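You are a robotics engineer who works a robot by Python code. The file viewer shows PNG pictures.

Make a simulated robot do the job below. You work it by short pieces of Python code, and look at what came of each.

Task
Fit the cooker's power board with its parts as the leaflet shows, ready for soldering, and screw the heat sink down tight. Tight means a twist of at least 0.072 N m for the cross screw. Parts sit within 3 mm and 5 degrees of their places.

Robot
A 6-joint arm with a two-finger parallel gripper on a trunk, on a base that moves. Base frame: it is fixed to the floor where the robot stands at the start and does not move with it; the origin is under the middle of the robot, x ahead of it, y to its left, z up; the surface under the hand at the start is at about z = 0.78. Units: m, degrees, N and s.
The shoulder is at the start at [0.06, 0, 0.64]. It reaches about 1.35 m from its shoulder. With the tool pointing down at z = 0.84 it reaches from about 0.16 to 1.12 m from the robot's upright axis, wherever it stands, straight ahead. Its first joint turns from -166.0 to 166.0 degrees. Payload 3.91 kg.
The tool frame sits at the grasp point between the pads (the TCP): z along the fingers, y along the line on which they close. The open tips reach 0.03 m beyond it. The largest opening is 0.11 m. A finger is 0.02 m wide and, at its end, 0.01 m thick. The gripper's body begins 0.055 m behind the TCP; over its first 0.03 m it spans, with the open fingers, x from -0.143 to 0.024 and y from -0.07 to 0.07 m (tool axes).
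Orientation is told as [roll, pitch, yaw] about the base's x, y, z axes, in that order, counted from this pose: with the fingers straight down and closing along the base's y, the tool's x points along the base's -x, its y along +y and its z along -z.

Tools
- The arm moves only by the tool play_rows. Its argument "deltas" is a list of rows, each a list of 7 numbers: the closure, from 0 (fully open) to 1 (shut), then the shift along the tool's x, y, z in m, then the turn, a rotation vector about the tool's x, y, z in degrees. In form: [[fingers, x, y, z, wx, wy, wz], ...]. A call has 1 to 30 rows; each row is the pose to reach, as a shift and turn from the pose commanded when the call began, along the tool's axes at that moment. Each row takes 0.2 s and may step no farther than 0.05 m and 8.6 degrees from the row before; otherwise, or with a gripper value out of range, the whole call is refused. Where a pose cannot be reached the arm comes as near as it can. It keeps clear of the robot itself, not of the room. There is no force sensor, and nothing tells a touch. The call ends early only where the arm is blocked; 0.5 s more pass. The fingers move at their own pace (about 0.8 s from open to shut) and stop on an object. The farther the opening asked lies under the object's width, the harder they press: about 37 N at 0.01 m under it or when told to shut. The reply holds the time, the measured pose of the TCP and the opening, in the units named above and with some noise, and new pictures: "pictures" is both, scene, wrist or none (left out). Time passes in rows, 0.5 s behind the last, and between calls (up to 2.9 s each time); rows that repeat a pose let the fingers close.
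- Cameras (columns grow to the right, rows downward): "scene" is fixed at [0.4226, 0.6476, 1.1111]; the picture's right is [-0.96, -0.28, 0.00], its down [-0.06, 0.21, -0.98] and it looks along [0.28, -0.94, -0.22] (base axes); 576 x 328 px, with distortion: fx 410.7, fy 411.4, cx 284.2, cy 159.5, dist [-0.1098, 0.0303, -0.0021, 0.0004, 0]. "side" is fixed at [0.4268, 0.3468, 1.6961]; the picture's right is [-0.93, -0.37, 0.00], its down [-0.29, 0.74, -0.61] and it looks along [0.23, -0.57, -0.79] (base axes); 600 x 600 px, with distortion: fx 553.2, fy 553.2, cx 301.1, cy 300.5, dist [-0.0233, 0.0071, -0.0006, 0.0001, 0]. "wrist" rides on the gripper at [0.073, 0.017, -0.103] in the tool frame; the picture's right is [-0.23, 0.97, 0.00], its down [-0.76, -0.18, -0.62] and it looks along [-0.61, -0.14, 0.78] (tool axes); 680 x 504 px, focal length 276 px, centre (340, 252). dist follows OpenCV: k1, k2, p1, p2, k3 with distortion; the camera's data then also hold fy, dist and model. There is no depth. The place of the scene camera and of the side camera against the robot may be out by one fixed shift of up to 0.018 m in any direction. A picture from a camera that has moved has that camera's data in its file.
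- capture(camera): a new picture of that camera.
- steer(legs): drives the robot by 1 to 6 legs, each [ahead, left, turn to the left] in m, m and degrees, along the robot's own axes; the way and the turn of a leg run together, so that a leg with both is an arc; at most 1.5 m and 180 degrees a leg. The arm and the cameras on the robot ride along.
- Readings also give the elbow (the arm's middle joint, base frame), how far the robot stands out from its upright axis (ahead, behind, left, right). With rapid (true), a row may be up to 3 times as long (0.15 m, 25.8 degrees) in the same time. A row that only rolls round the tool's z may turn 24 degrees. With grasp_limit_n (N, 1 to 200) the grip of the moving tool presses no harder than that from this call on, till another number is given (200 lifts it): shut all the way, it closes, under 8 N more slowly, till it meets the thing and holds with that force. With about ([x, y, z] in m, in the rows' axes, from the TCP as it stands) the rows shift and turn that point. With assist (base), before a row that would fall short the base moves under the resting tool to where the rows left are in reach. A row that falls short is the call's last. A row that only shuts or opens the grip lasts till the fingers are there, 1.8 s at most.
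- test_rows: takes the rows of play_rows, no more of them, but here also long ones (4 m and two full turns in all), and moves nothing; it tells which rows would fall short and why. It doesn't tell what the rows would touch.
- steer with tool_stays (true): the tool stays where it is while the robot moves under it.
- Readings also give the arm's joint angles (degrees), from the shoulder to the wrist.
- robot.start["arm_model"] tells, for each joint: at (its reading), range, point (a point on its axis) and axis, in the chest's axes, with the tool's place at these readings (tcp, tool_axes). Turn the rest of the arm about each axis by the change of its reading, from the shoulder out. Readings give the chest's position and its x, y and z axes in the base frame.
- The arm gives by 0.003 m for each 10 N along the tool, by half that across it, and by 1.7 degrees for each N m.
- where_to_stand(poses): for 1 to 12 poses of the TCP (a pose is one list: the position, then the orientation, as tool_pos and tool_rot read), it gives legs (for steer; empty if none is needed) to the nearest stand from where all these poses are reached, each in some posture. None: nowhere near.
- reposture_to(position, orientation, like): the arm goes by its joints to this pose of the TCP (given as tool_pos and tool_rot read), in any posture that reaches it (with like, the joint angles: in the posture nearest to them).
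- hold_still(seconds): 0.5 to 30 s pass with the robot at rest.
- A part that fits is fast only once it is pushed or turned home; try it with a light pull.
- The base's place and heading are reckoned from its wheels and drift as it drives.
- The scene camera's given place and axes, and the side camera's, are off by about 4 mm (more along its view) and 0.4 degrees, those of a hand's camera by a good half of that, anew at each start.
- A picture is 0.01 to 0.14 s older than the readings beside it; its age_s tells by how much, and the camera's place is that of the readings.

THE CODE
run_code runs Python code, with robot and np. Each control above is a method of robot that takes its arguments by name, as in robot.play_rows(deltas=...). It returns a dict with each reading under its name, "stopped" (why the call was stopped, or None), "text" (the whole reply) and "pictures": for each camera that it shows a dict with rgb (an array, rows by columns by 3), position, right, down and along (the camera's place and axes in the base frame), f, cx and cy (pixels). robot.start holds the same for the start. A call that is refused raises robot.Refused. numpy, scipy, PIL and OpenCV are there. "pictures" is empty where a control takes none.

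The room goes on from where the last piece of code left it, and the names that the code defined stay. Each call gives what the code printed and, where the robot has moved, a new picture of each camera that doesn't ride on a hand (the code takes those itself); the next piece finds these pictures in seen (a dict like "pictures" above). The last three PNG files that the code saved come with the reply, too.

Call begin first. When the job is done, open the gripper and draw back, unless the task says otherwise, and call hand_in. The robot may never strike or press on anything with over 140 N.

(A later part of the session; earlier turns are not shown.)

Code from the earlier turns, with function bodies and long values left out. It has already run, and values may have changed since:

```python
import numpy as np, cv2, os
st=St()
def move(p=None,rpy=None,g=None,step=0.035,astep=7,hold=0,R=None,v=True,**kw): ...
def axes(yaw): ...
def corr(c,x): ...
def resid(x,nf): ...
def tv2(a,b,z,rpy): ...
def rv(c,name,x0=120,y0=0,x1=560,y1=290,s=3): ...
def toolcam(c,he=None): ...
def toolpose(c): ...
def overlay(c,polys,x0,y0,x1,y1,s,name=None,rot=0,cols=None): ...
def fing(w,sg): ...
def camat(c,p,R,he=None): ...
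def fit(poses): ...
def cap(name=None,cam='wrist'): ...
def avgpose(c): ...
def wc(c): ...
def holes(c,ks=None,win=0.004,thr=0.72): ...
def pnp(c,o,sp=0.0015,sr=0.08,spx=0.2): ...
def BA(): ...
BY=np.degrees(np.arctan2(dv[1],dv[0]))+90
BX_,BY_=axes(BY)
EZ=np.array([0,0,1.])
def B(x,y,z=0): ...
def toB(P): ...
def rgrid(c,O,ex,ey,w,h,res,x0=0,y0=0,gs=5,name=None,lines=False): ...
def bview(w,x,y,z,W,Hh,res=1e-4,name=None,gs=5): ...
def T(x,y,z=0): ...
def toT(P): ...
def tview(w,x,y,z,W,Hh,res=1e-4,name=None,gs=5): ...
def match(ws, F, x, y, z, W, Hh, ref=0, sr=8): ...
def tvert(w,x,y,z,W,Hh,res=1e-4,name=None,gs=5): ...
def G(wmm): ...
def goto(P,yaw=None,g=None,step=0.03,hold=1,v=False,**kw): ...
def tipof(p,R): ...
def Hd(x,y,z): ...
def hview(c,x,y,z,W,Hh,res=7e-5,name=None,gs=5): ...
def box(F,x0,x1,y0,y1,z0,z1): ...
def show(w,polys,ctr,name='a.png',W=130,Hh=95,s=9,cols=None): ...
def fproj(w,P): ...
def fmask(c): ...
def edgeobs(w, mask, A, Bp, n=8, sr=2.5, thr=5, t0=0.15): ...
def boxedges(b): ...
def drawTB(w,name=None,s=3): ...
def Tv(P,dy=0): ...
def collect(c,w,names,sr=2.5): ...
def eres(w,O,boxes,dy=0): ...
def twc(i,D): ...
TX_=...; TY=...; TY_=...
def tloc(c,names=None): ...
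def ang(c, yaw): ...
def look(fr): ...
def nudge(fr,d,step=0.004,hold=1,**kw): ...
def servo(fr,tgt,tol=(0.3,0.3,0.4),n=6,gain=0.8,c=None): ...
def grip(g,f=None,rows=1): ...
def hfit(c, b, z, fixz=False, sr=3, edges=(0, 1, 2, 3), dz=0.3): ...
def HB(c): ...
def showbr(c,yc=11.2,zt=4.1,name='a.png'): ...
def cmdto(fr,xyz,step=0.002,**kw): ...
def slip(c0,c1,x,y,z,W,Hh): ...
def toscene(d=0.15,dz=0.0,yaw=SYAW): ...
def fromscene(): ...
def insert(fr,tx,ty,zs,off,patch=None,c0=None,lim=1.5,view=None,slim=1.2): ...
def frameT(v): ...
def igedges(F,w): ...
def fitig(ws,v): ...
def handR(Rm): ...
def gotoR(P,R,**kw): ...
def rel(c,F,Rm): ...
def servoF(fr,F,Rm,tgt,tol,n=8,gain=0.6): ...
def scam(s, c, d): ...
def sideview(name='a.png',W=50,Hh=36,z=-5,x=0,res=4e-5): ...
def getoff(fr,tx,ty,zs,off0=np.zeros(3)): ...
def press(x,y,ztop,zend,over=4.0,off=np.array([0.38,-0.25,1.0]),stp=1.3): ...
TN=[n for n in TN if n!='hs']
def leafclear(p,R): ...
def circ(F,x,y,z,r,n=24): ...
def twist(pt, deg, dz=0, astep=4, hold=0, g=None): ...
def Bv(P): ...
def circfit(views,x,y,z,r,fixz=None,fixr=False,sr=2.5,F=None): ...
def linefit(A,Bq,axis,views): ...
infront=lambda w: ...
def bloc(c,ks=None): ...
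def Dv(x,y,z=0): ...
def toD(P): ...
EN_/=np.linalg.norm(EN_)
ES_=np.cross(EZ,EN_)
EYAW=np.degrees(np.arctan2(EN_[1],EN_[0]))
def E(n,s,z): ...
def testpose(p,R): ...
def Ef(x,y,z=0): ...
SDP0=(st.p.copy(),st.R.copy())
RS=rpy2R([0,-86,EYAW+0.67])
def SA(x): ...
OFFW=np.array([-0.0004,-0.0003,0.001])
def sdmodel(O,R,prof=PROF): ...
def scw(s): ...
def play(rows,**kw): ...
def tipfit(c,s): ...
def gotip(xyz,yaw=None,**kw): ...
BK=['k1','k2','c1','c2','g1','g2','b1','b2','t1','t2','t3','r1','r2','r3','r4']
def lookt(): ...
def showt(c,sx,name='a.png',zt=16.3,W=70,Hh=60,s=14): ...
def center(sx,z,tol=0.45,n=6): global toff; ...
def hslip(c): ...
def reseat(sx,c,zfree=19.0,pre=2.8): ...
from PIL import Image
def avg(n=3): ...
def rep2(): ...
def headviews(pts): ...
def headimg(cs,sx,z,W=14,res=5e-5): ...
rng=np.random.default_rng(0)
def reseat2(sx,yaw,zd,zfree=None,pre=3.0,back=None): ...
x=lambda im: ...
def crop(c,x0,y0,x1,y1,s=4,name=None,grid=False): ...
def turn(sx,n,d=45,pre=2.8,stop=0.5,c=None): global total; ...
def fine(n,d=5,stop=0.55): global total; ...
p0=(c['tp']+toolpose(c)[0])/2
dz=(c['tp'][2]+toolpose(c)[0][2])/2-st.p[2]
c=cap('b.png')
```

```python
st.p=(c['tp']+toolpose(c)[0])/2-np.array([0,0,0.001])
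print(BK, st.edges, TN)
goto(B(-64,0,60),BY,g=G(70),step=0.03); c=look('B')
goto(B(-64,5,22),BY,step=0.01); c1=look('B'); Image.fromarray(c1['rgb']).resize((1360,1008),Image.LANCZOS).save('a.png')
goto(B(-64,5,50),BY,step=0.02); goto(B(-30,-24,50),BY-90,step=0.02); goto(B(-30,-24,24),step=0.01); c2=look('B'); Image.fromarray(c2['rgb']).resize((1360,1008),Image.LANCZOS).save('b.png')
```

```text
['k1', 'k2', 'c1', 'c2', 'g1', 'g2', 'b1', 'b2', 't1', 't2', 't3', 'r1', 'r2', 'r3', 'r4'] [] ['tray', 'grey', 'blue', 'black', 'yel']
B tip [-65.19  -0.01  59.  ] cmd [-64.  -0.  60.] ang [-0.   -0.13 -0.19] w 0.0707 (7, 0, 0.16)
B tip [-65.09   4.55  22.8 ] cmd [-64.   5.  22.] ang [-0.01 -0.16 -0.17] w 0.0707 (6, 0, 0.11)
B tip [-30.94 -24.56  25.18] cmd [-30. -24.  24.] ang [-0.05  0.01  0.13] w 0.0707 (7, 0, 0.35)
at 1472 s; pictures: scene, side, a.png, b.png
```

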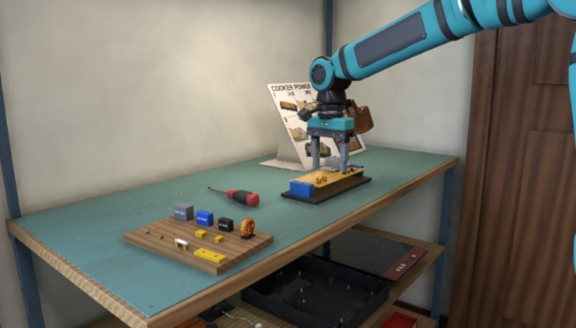

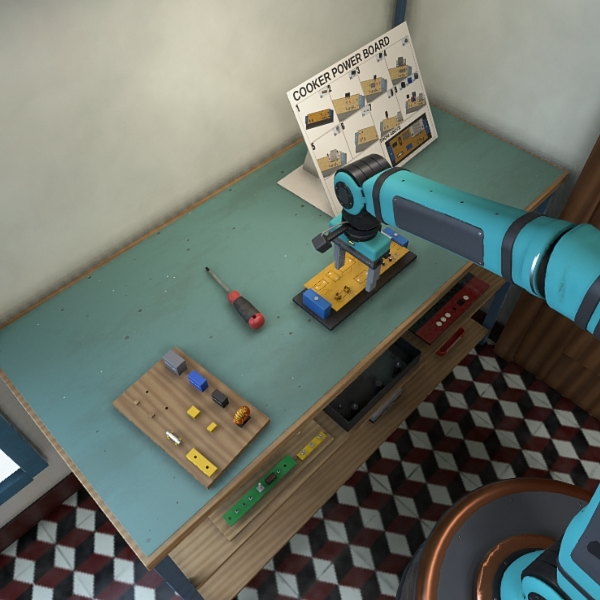

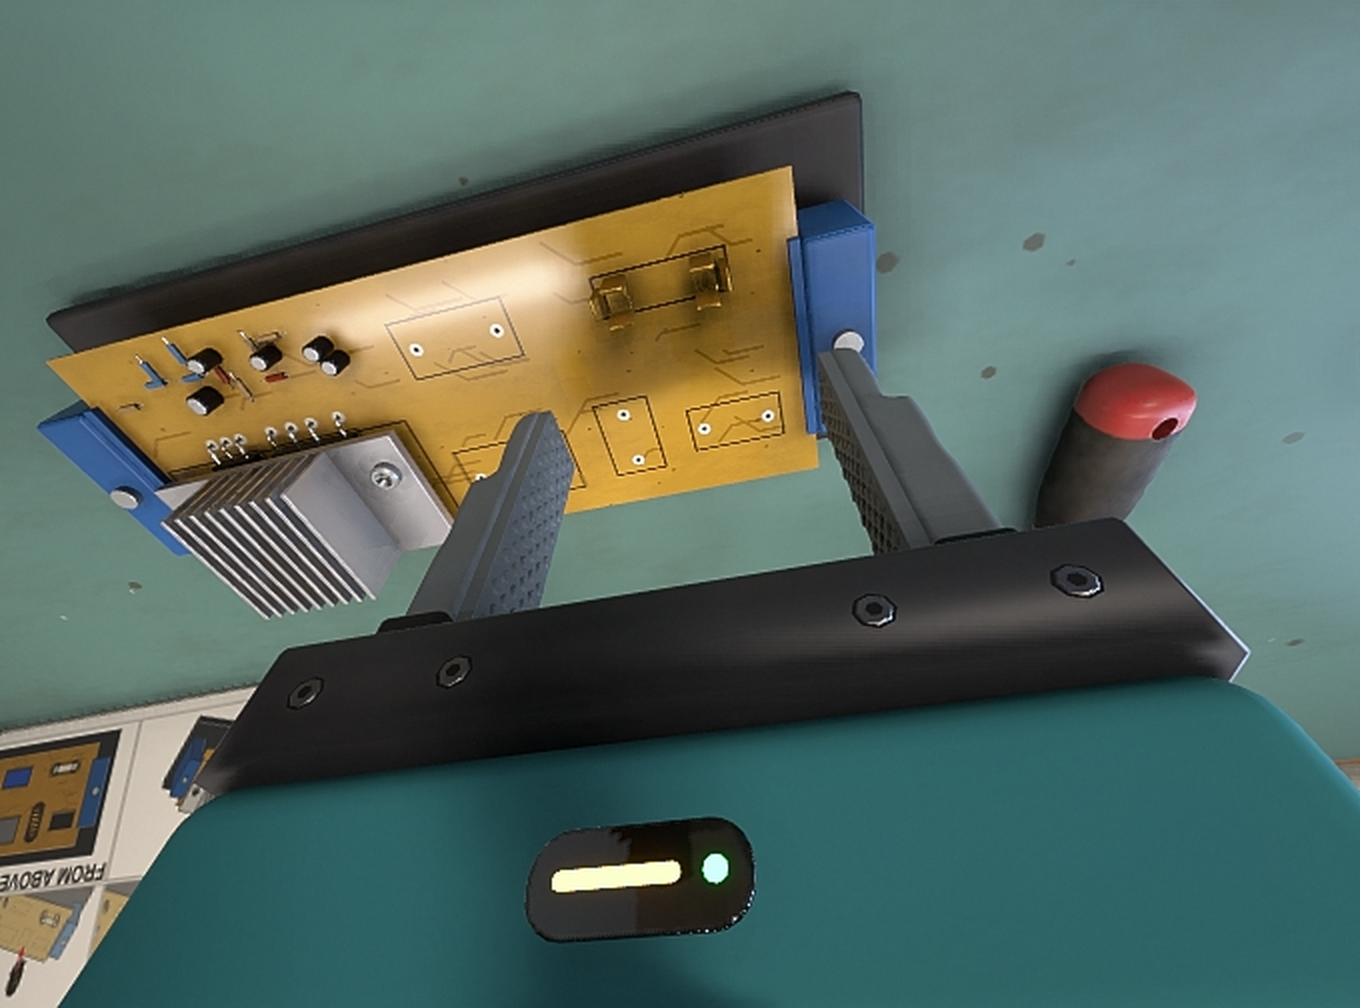

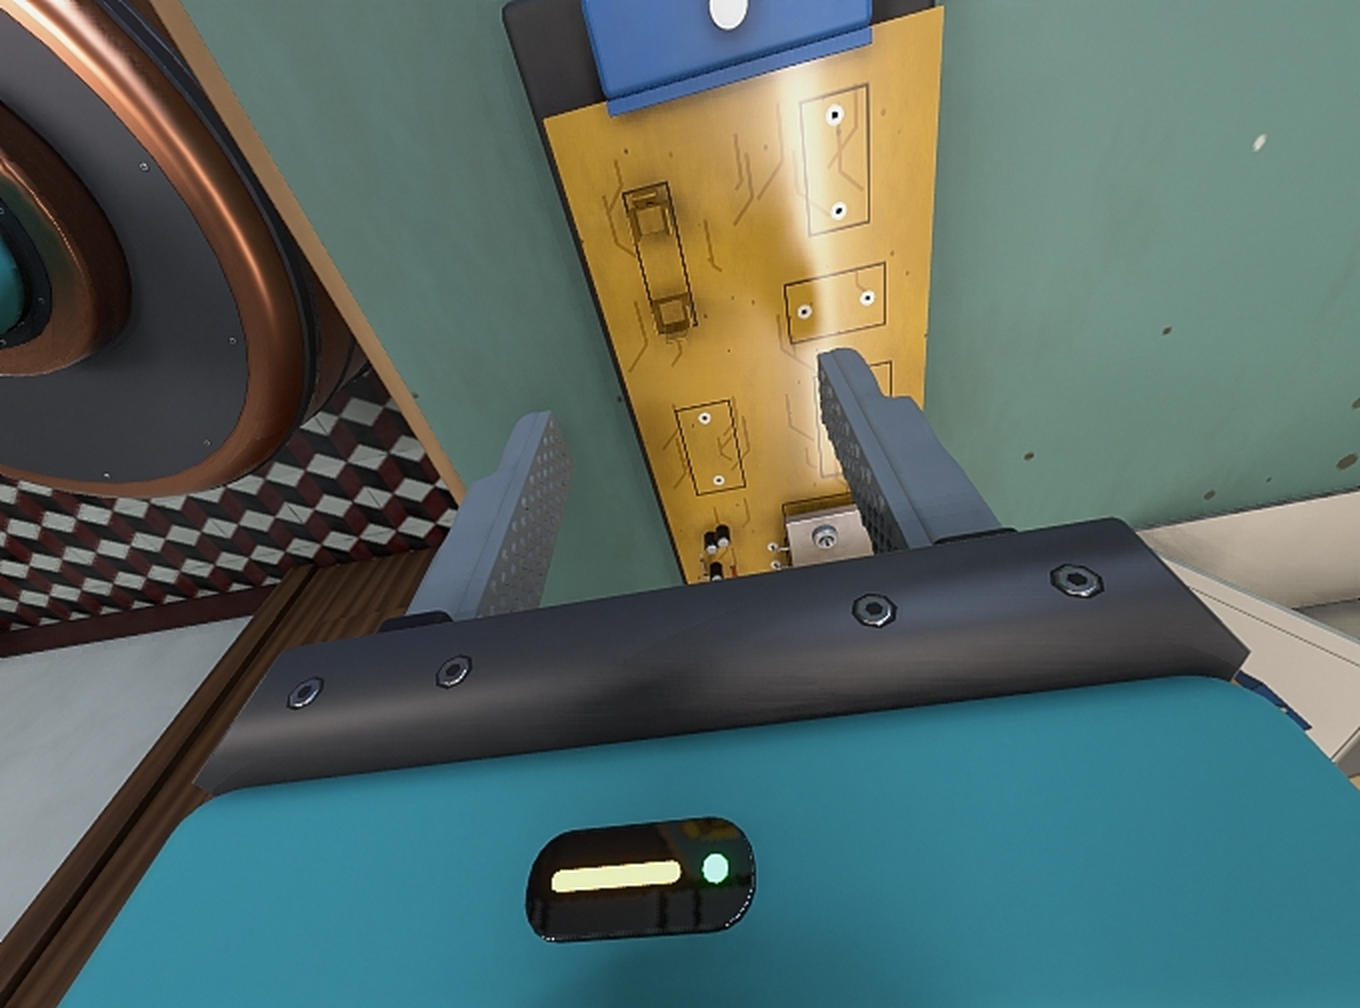

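```python
def multi(fr,x,y,z,n=4,yaw=None,amp=1.2):
    out=[]
    for i in range(n):
        goto((B if fr=='B' else T)(x+rng.uniform(-amp,amp),y+rng.uniform(-amp,amp),z+rng.uniform(0,amp)),yaw,step=0.01)
        c=cap(); w=(tloc if fr=='T' else bloc)(c); c['wc']=w; out.append(c)
    return out
def stack(cs,O,X,Y,W,Hh,res,x0,y0,gs=5,name=None):
    a=np.mean([rgrid(c['wc'],O,X,Y,W*1e-3,Hh*1e-3,res,x0,y0,gs,None).astype(float) for c in cs],0).astype(np.uint8)
    if name: Image.fromarray(a).save(name)
    return a
goto(B(-30,-24,40),step=0.02); goto(B(-64,0,40),BY,g=G(100),step=0.02)
mtop=multi('B',-50,45,20)
mfront=multi('B',-64,-30,20)
a=stack(mtop,B(-64.15,-24.15,5),BX_,BY_,48,24,4e-5,-64.15,-24.15)
b=stack(mfront,B(-64.15,-28,5),BX_,EZ,48,26,4e-5,-64.15,5)
Image.fromarray(np.vstack([a,b])).save('a.png')
Image.fromarray(mfront[0]['rgb']).resize((1360,1008),Image.LANCZOS).save('b.png')
print(toB(mtop[0]['wc']['position']),toB(mfront[0]['wc']['position']))
```

```text
[-65.5843 -29.7468 155.7965] [ -81.3528 -102.8794  156.4135]
at 1487 s; pictures: scene, side, a.png, b.png
```

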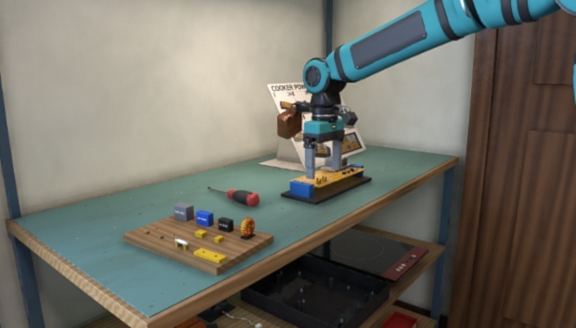

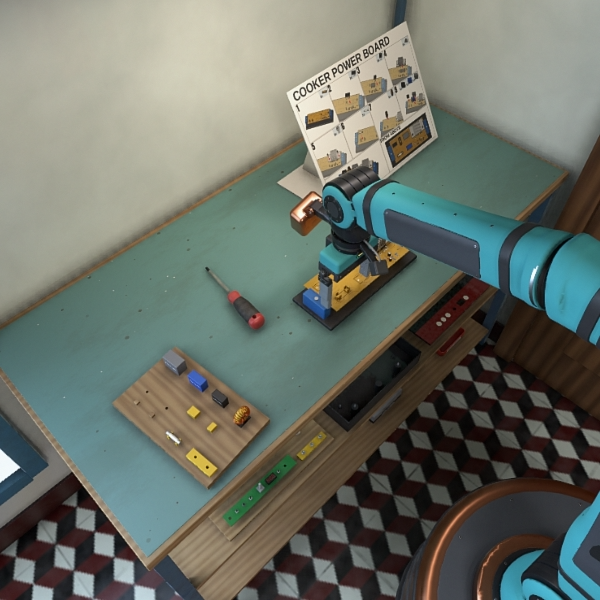

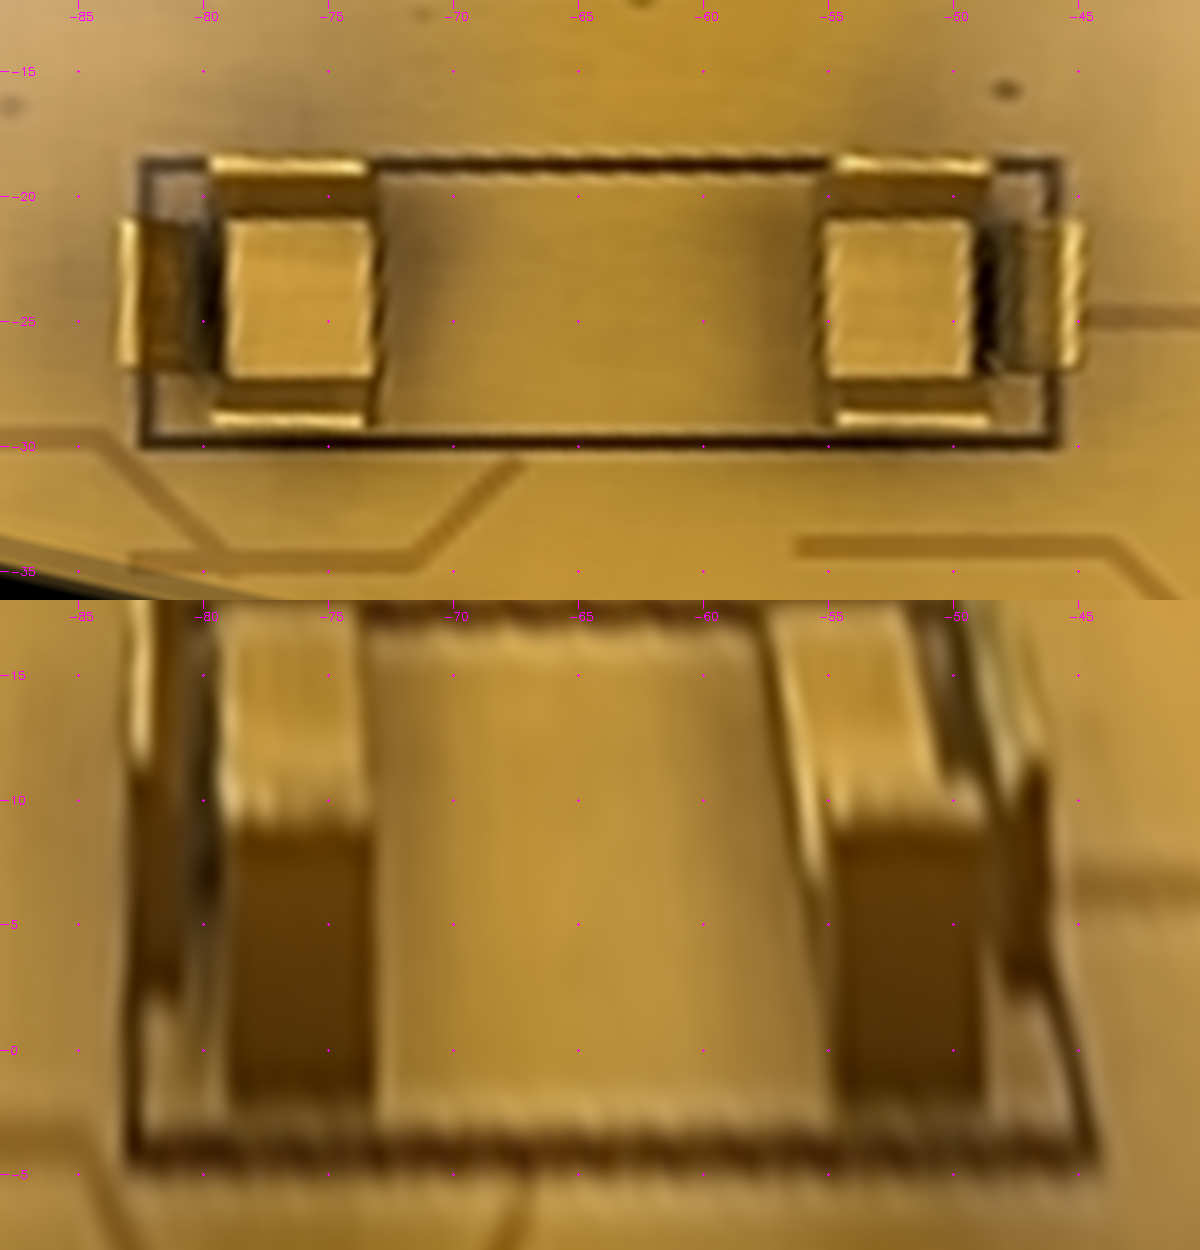

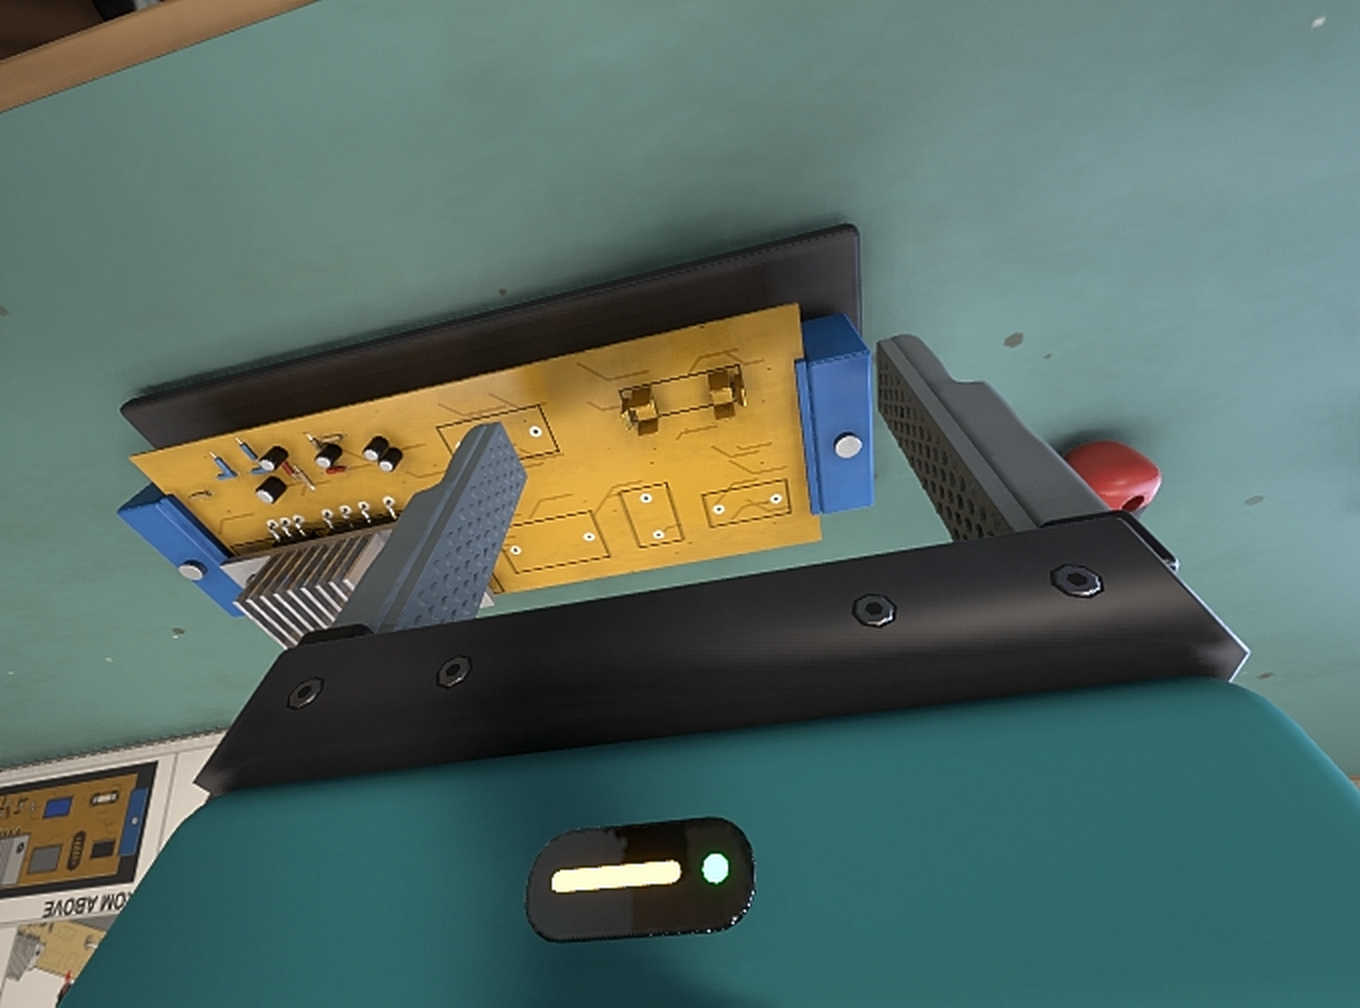

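```python
goto(B(-64,-30,90),step=0.03)
goto(T(13,-54,110),TY,g=G(70),step=0.035); c=look('T')
ftop=multi('T',28,18,62)
goto(T(13,-40,62),step=0.02)
ffront=multi('T',13,-54,32)
a=stack(ftop,T(13.3,-54,15),TX_,TY_,48,24,4e-5,13.3,-54)
b=stack(ffront,T(13.3,-54,12),TX_,EZ,48,30,4e-5,13.3,12)
Image.fromarray(np.vstack([a,b])).save('a.png')
Image.fromarray(ffront[0]['rgb']).resize((1360,1008),Image.LANCZOS).save('b.png')
print(toT(ftop[0]['wc']['position']),toT(ffront[0]['wc']['position']),[c['q'] for c in ftop+ffront]); c=look('T')
```

```text
T tip [ 11.71 -55.74 108.64] cmd [ 13. -54. 110.] ang [ 0.27 -0.03 -0.18] w 0.0704 (58, 0.06)
[ 13.3086 -56.3672 198.2229] [  -1.2715 -127.4688  167.192 ] [(89, 0.13), (86, 0.12), (89, 0.14), (89, 0.12), (24, 0.03), (24, 0.03), (22, 0.04), (23, 0.03)]
T tip [ 12.64 -53.61  31.31] cmd [ 13.72 -52.98  32.32] ang [ 0.24  0.05 -0.16] w 0.0704 (23, 0.02)
at 1505 s; pictures: scene, side, a.png, b.png
```

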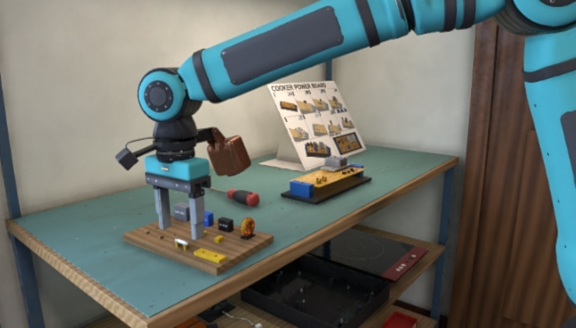

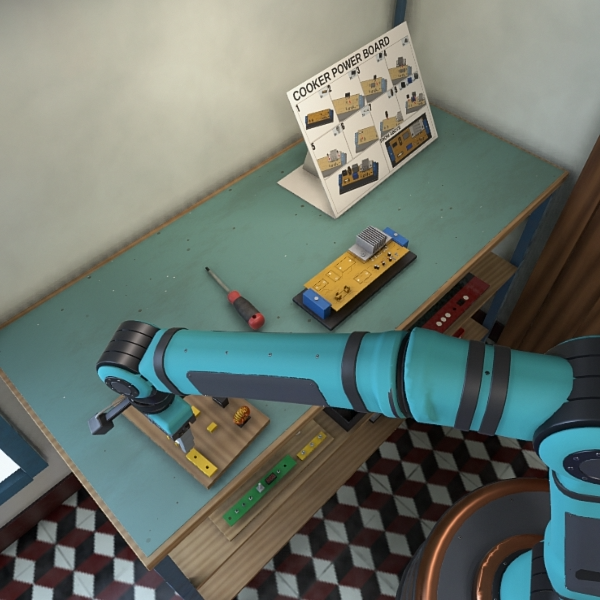

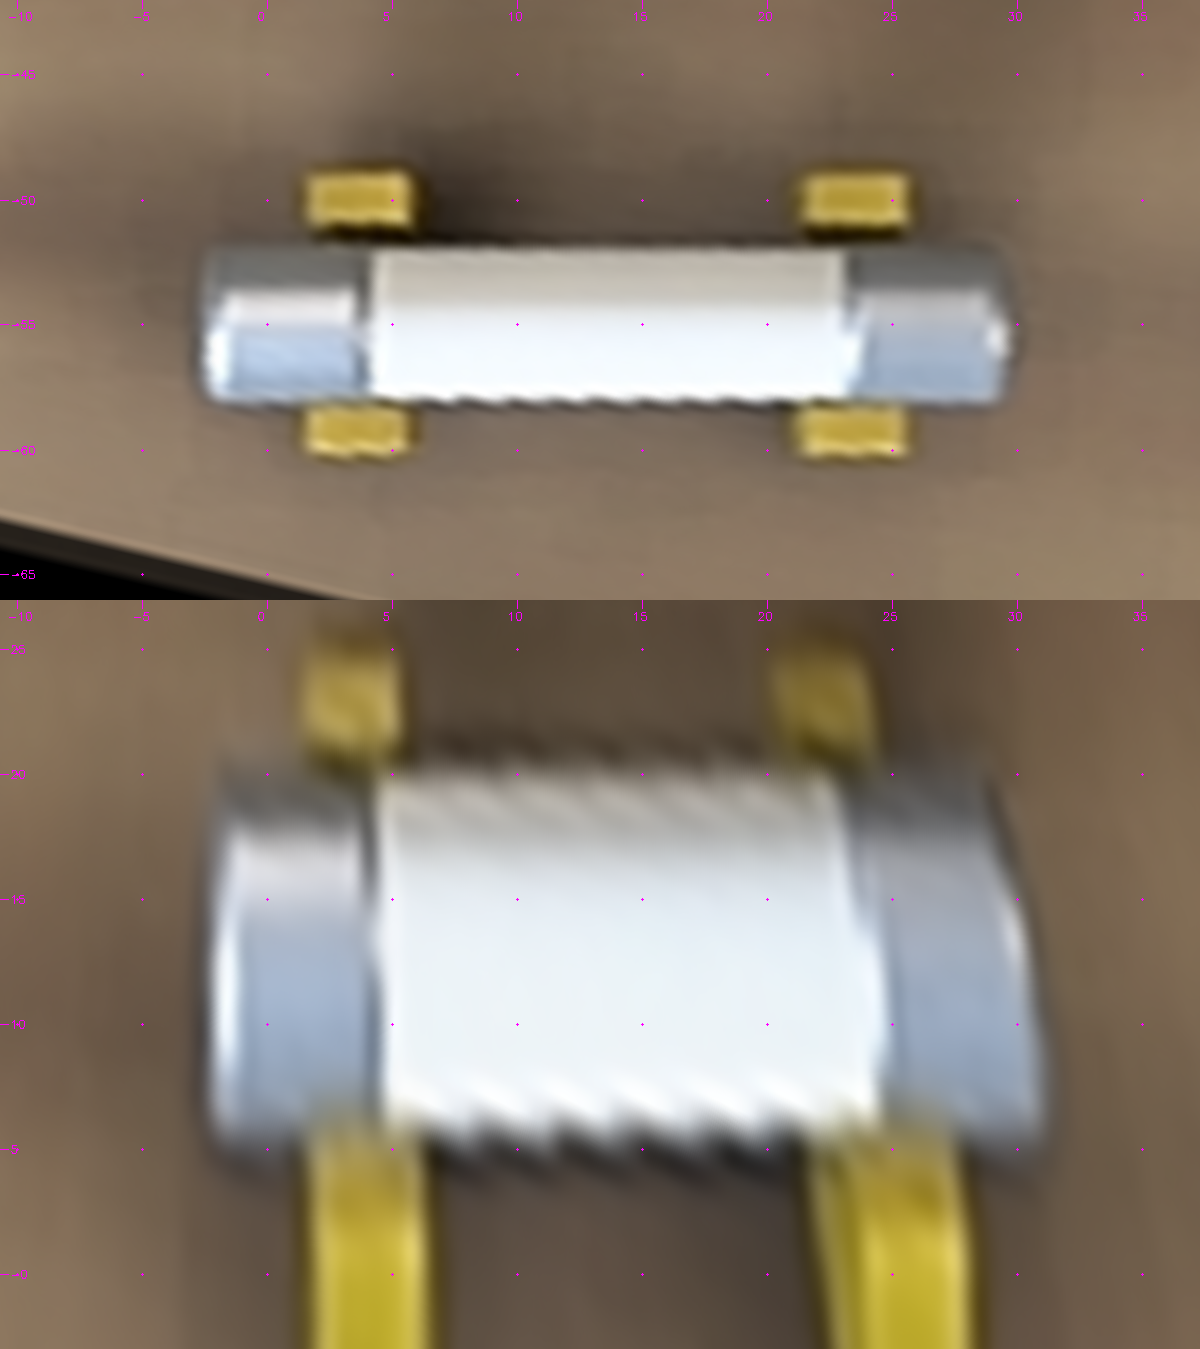

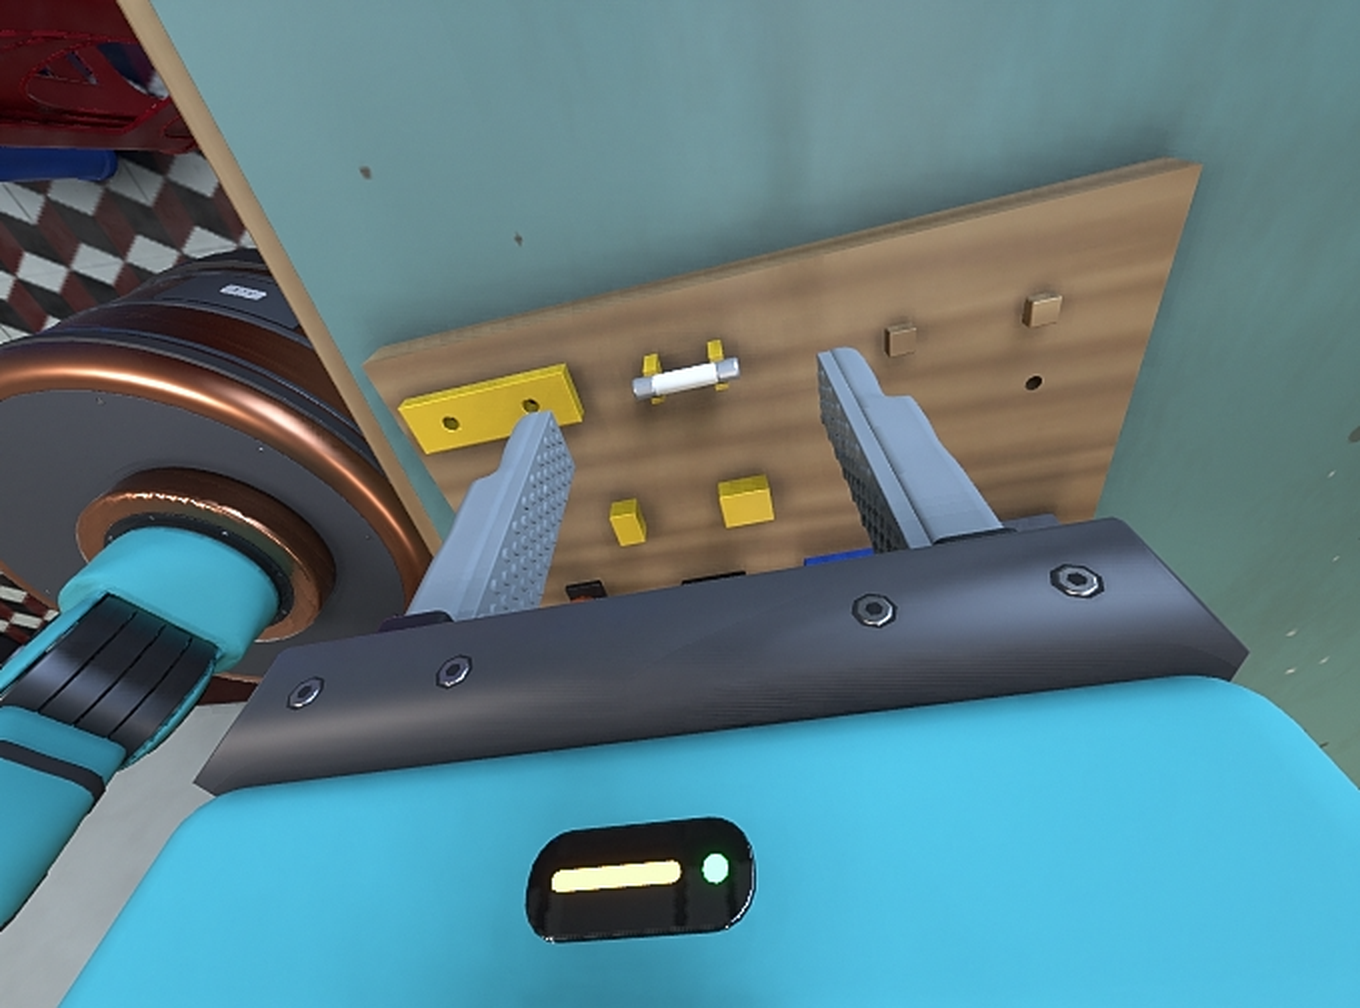

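```python
goto(T(13.6,-55,32),TY,g=G(42),step=0.005,hold=3)
off,c=getoff('T',13.6,-54.95,[28,24,21])
cmdto('T',np.array([13.6,-54.95,17])-off); c=look('T')
cmdto('T',np.array([13.6,-54.95,14.3])-off); c=look('T')
c=servo('T',[13.6,-54.95,14.3],tol=(0.5,0.5,0.4),n=4,c=c)
a=tview(c['wc'],13.6,-55,15,70,36,6e-5); b=hview(c,0,0,0,70,36,6e-5)
Image.fromarray(np.vstack([a,b])).save('a.png'); cf0=c
```

```text
T tip [ 12.81 -55.49  27.64] cmd [ 13.6  -54.95  28.  ] ang [ 0.17  0.15 -0.12] w 0.0418 (26, 0.04)
T tip [ 13.75 -54.83  24.38] cmd [ 14.39 -54.41  24.36] ang [ 0.18  0.13 -0.1 ] w 0.0418 (26, 0.04)
T tip [ 13.35 -53.81  21.07] cmd [ 14.32 -54.47  21.17] ang [ 0.18  0.14 -0.09] w 0.0418 (26, 0.03)
off [-0.802  -0.1028 -0.1444]
T tip [ 13.82 -55.23  16.81] cmd [ 14.4  -54.85  17.14] ang [ 0.19  0.16 -0.12] w 0.0418 (24, 0.05)
T tip [ 13.86 -55.95  14.02] cmd [ 14.4  -54.85  14.44] ang [ 0.19  0.15 -0.13] w 0.0418 (23, 0.04)
T tip [ 13.34 -55.04  14.75] cmd [ 14.19 -54.05  14.67] ang [ 0.19  0.14 -0.12] w 0.0418 (24, 0.04)
T tip [ 14.26 -54.45  14.44] cmd [ 14.4  -53.98  14.31] ang [ 0.2   0.11 -0.09] w 0.0418 (24, 0.04)
T tip [ 13.56 -54.79  14.14] cmd [ 13.87 -54.37  14.2 ] ang [ 0.18  0.15 -0.14] w 0.0418 (24, 0.05)
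at 1515 s; pictures: scene, side, a.png
```

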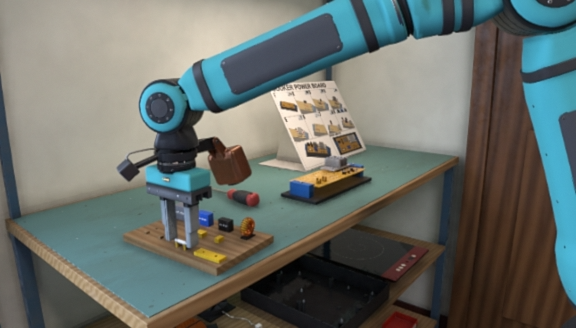

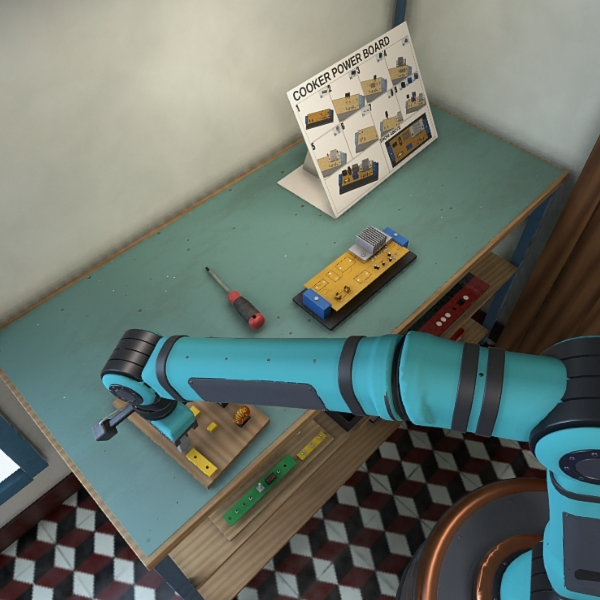

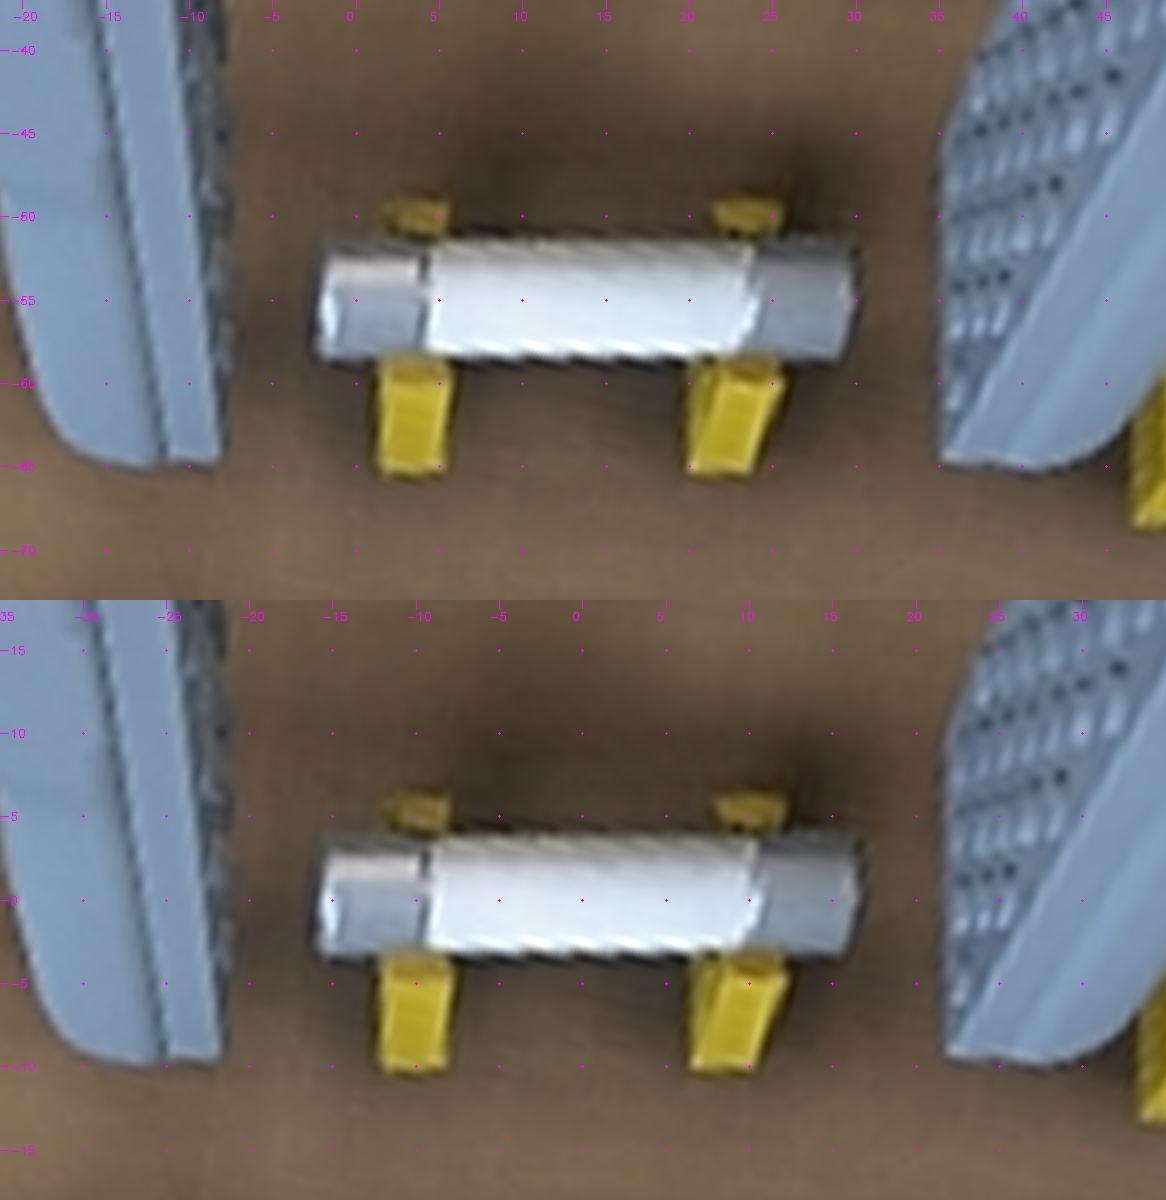

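```python
r=grip(1.0,10); r=grip(1.0,10)
c1=look('T')
nudge('T',[0,0,8],step=0.002); c2=look('T')
nudge('T',[0,0,22],step=0.005); c3=look('T')
Image.fromarray(np.vstack([hview(q,0,0,0.8,60,22,5.5e-5) for q in (c1,c2,c3)])).save('a.png')
print(slip(c1,c3,0,0,0.8,30,6))
```

```text
width 0.0316
width 0.0316
T tip [ 13.06 -54.69  13.98] cmd [ 13.87 -54.37  14.2 ] ang [ 0.2   0.01 -0.19] w 0.0316 (26, 0.04)
T tip [ 13.33 -54.31  20.98] cmd [ 13.87 -54.37  22.2 ] ang [ 0.19  0.02 -0.18] w 0.0316 (27, 0.02)
T tip [ 13.1  -54.92  43.77] cmd [ 13.87 -54.37  44.2 ] ang [ 0.22  0.03 -0.18] w 0.0316 (31, 0.02)
[ 0.   -0.05  1.  ]
at 1521 s; pictures: scene, side, a.png
```

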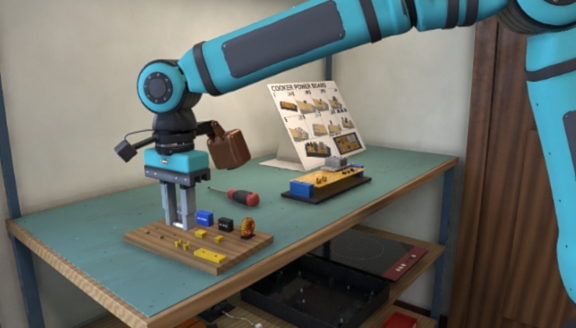

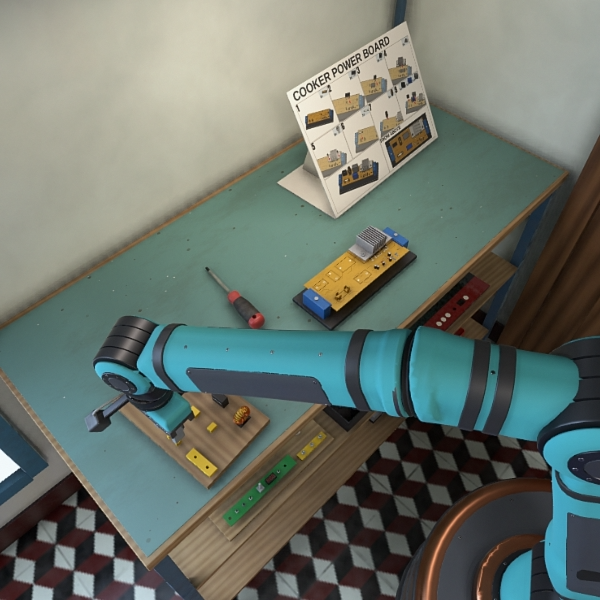

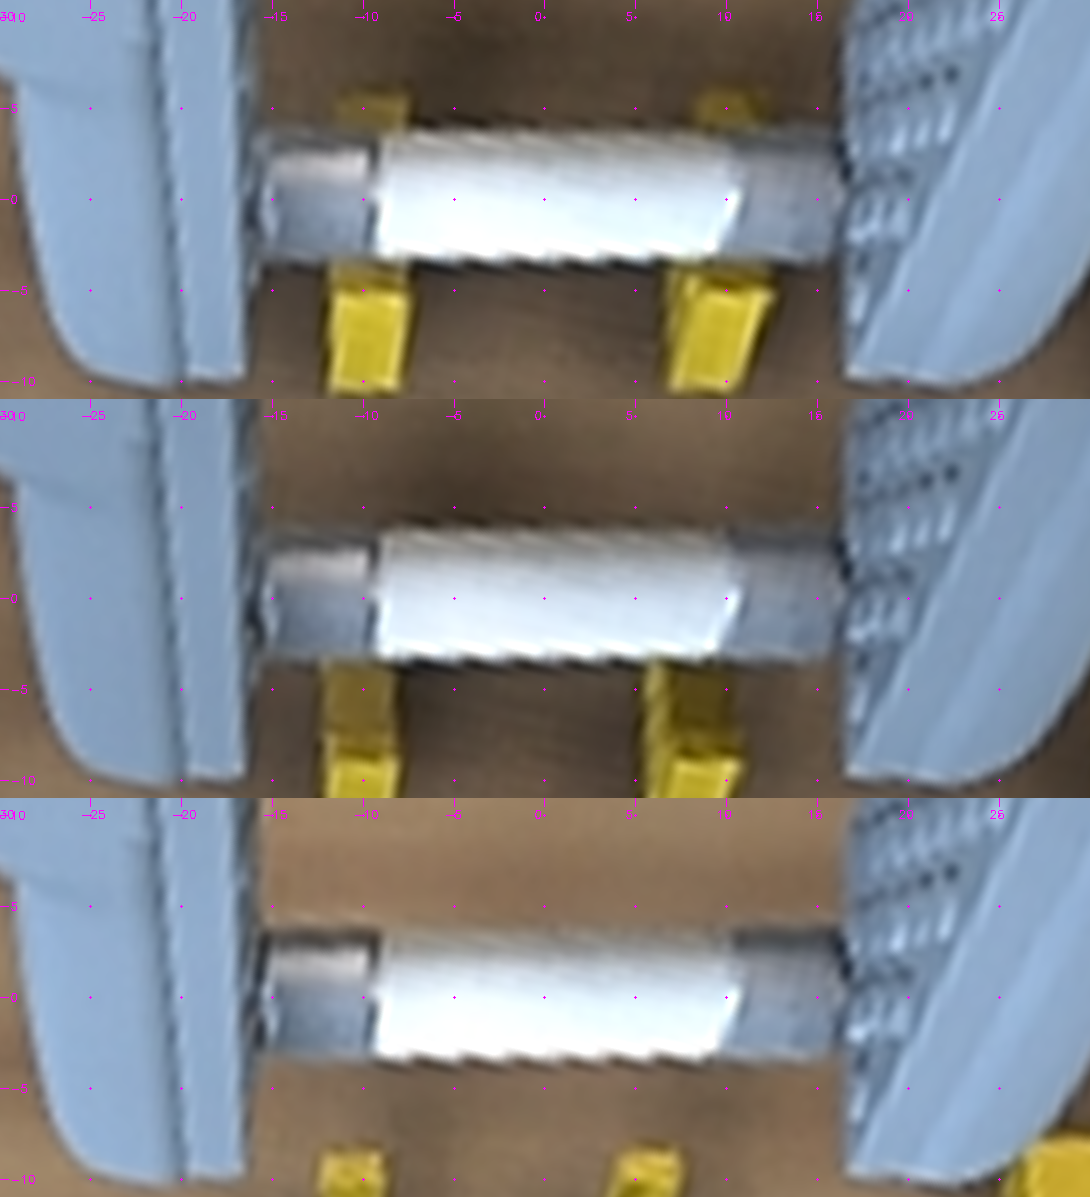

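```python
cfz=c3
goto(T(13.6,-55,120),step=0.03)
goto(B(-64.45,-24.15,80),BY,step=0.035)
goto(B(-64.45,-24.15,32),step=0.012)
off,c=getoff('B',-64.45,-24.15,[28,24,21,18])
print(slip(cfz,c,0,0,0.8,30,6))
bview(c['wc'],-64.15,-24.15,11,60,34,5.5e-5,'a.png');
```

```text
B tip [-66.47 -24.75  28.54] cmd [-64.45 -24.15  28.  ] ang [ 0.09 -0.14 -0.02] w 0.0316 (8, 0, 0.27)
B tip [-64.16 -23.99  23.53] cmd [-62.43 -23.55  23.46] ang [ 0.1  -0.15 -0.04] w 0.0316 (7, 0, 0.22)
B tip [-64.21 -23.86  20.81] cmd [-62.58 -23.63  20.69] ang [ 0.09 -0.15 -0.05] w 0.0316 (7, 0, 0.27)
B tip [-63.86 -24.25  17.45] cmd [-62.66 -23.72  17.75] ang [ 0.09 -0.12 -0.07] w 0.0316 (6, 0, 0.27)
off [-1.6421 -0.4519  0.1088]
[0.15 0.65 0.85]
at 1533 s; pictures: scene, side, a.png
```

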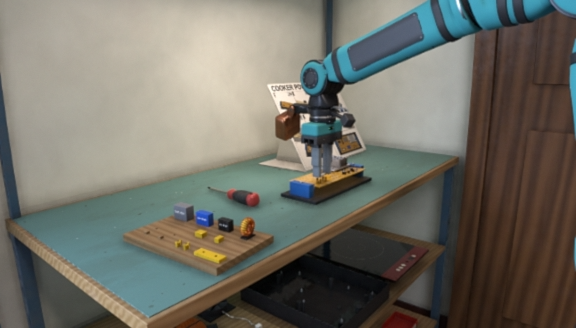

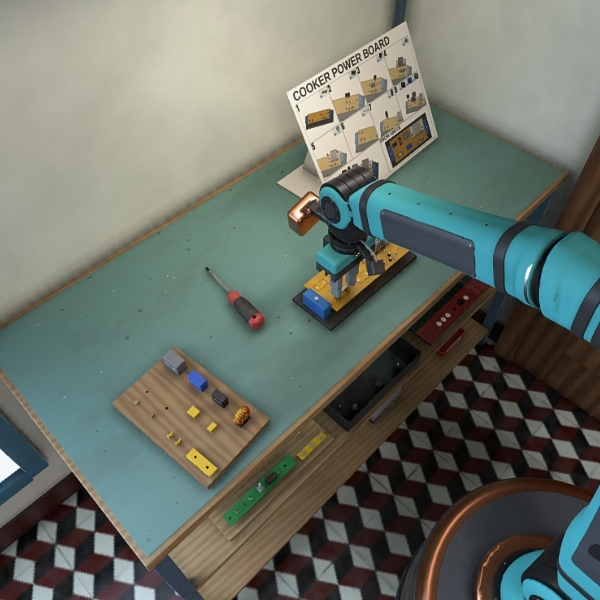

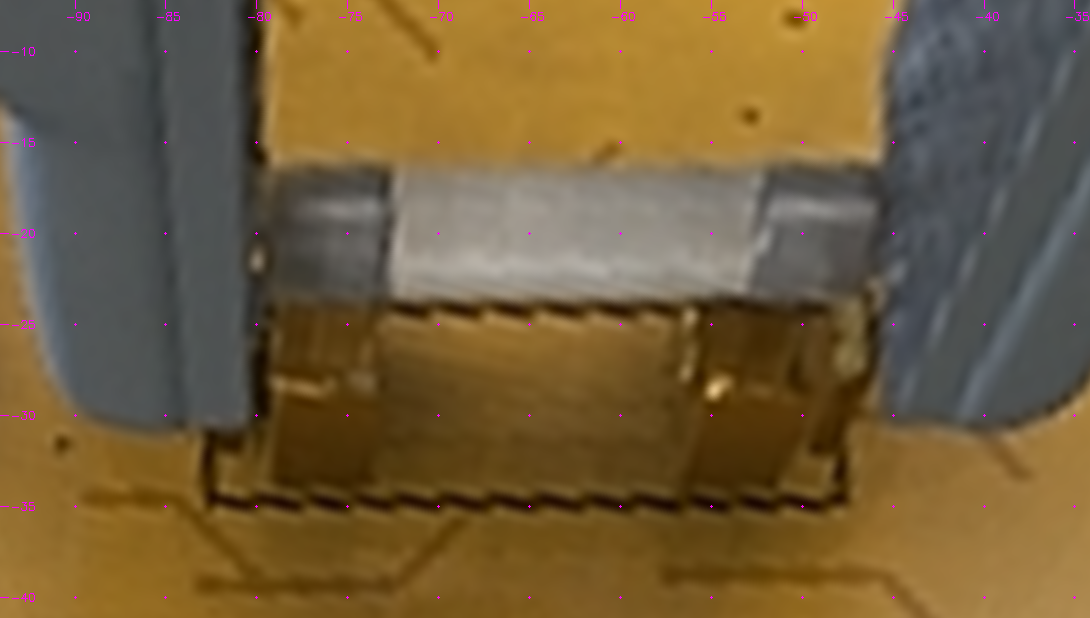

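```python
cfz=c
off=np.array([-1.45,-0.4,0.0])
c=insert('B',-64.45,-24.15,[15,13.2],off,patch=(0,0,0.8,30,6),c0=cfz)
c=servo('B',[-64.45,-24.15,13.2],tol=(0.35,0.45,0.6),n=4,c=c); off=c['tip']-toB(tipof(st.p,st.R))
c=insert('B',-64.45,-24.15,[12,11,10.3],off,patch=(0,0,0.8,30,6),c0=cfz,lim=1.0,slim=0.5,view=(-64.15,-24.15,11,56,20,5.5e-5))
```

```text
B tip [-64.63 -24.75  14.68] cmd [-63.   -23.75  15.  ] ang [ 0.07 -0.16 -0.08] w 0.0316 (7, 0, 0.37)
   slip [0.   0.05 0.99]
B tip [-64.93 -24.27  13.2 ] cmd [-63.   -23.75  13.2 ] ang [ 0.08 -0.14 -0.08] w 0.0316 (6, 0, 0.49)
   slip [0.   0.05 0.99]
B tip [-64.89 -24.31  13.25] cmd [-62.62 -23.66  13.2 ] ang [ 0.08 -0.14 -0.07] w 0.0316 (6, 0, 0.39)
B tip [-63.48 -24.2   13.26] cmd [-62.26 -23.53  13.16] ang [ 0.07 -0.14 -0.07] w 0.0316 (7, 0, 0.42)
B tip [-64.64 -24.44  12.87] cmd [-63.04 -23.49  13.11] ang [ 0.06 -0.15 -0.08] w 0.0316 (6, 0, 0.24)
B tip [-64.93 -23.85  12.26] cmd [-62.86 -23.2   12.23] ang [ 0.09 -0.14 -0.06] w 0.0316 (7, 0, 0.27)
   slip [0.   0.05 0.99]
B tip [-64.41 -24.4   11.52] cmd [-62.86 -23.2   11.23] ang [ 0.07 -0.13 -0.04] w 0.0316 (7, 0, 0.24)
   slip [0.   0.05 0.99]
B tip [-64.43 -24.04  11.05] cmd [-62.86 -23.2   10.53] ang [ 0.05 -0.09 -0.03] w 0.0316 (6, 0, 0.22)
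   slip [0.   0.2  0.97]
at 1541 s; pictures: scene, side, a.png
```

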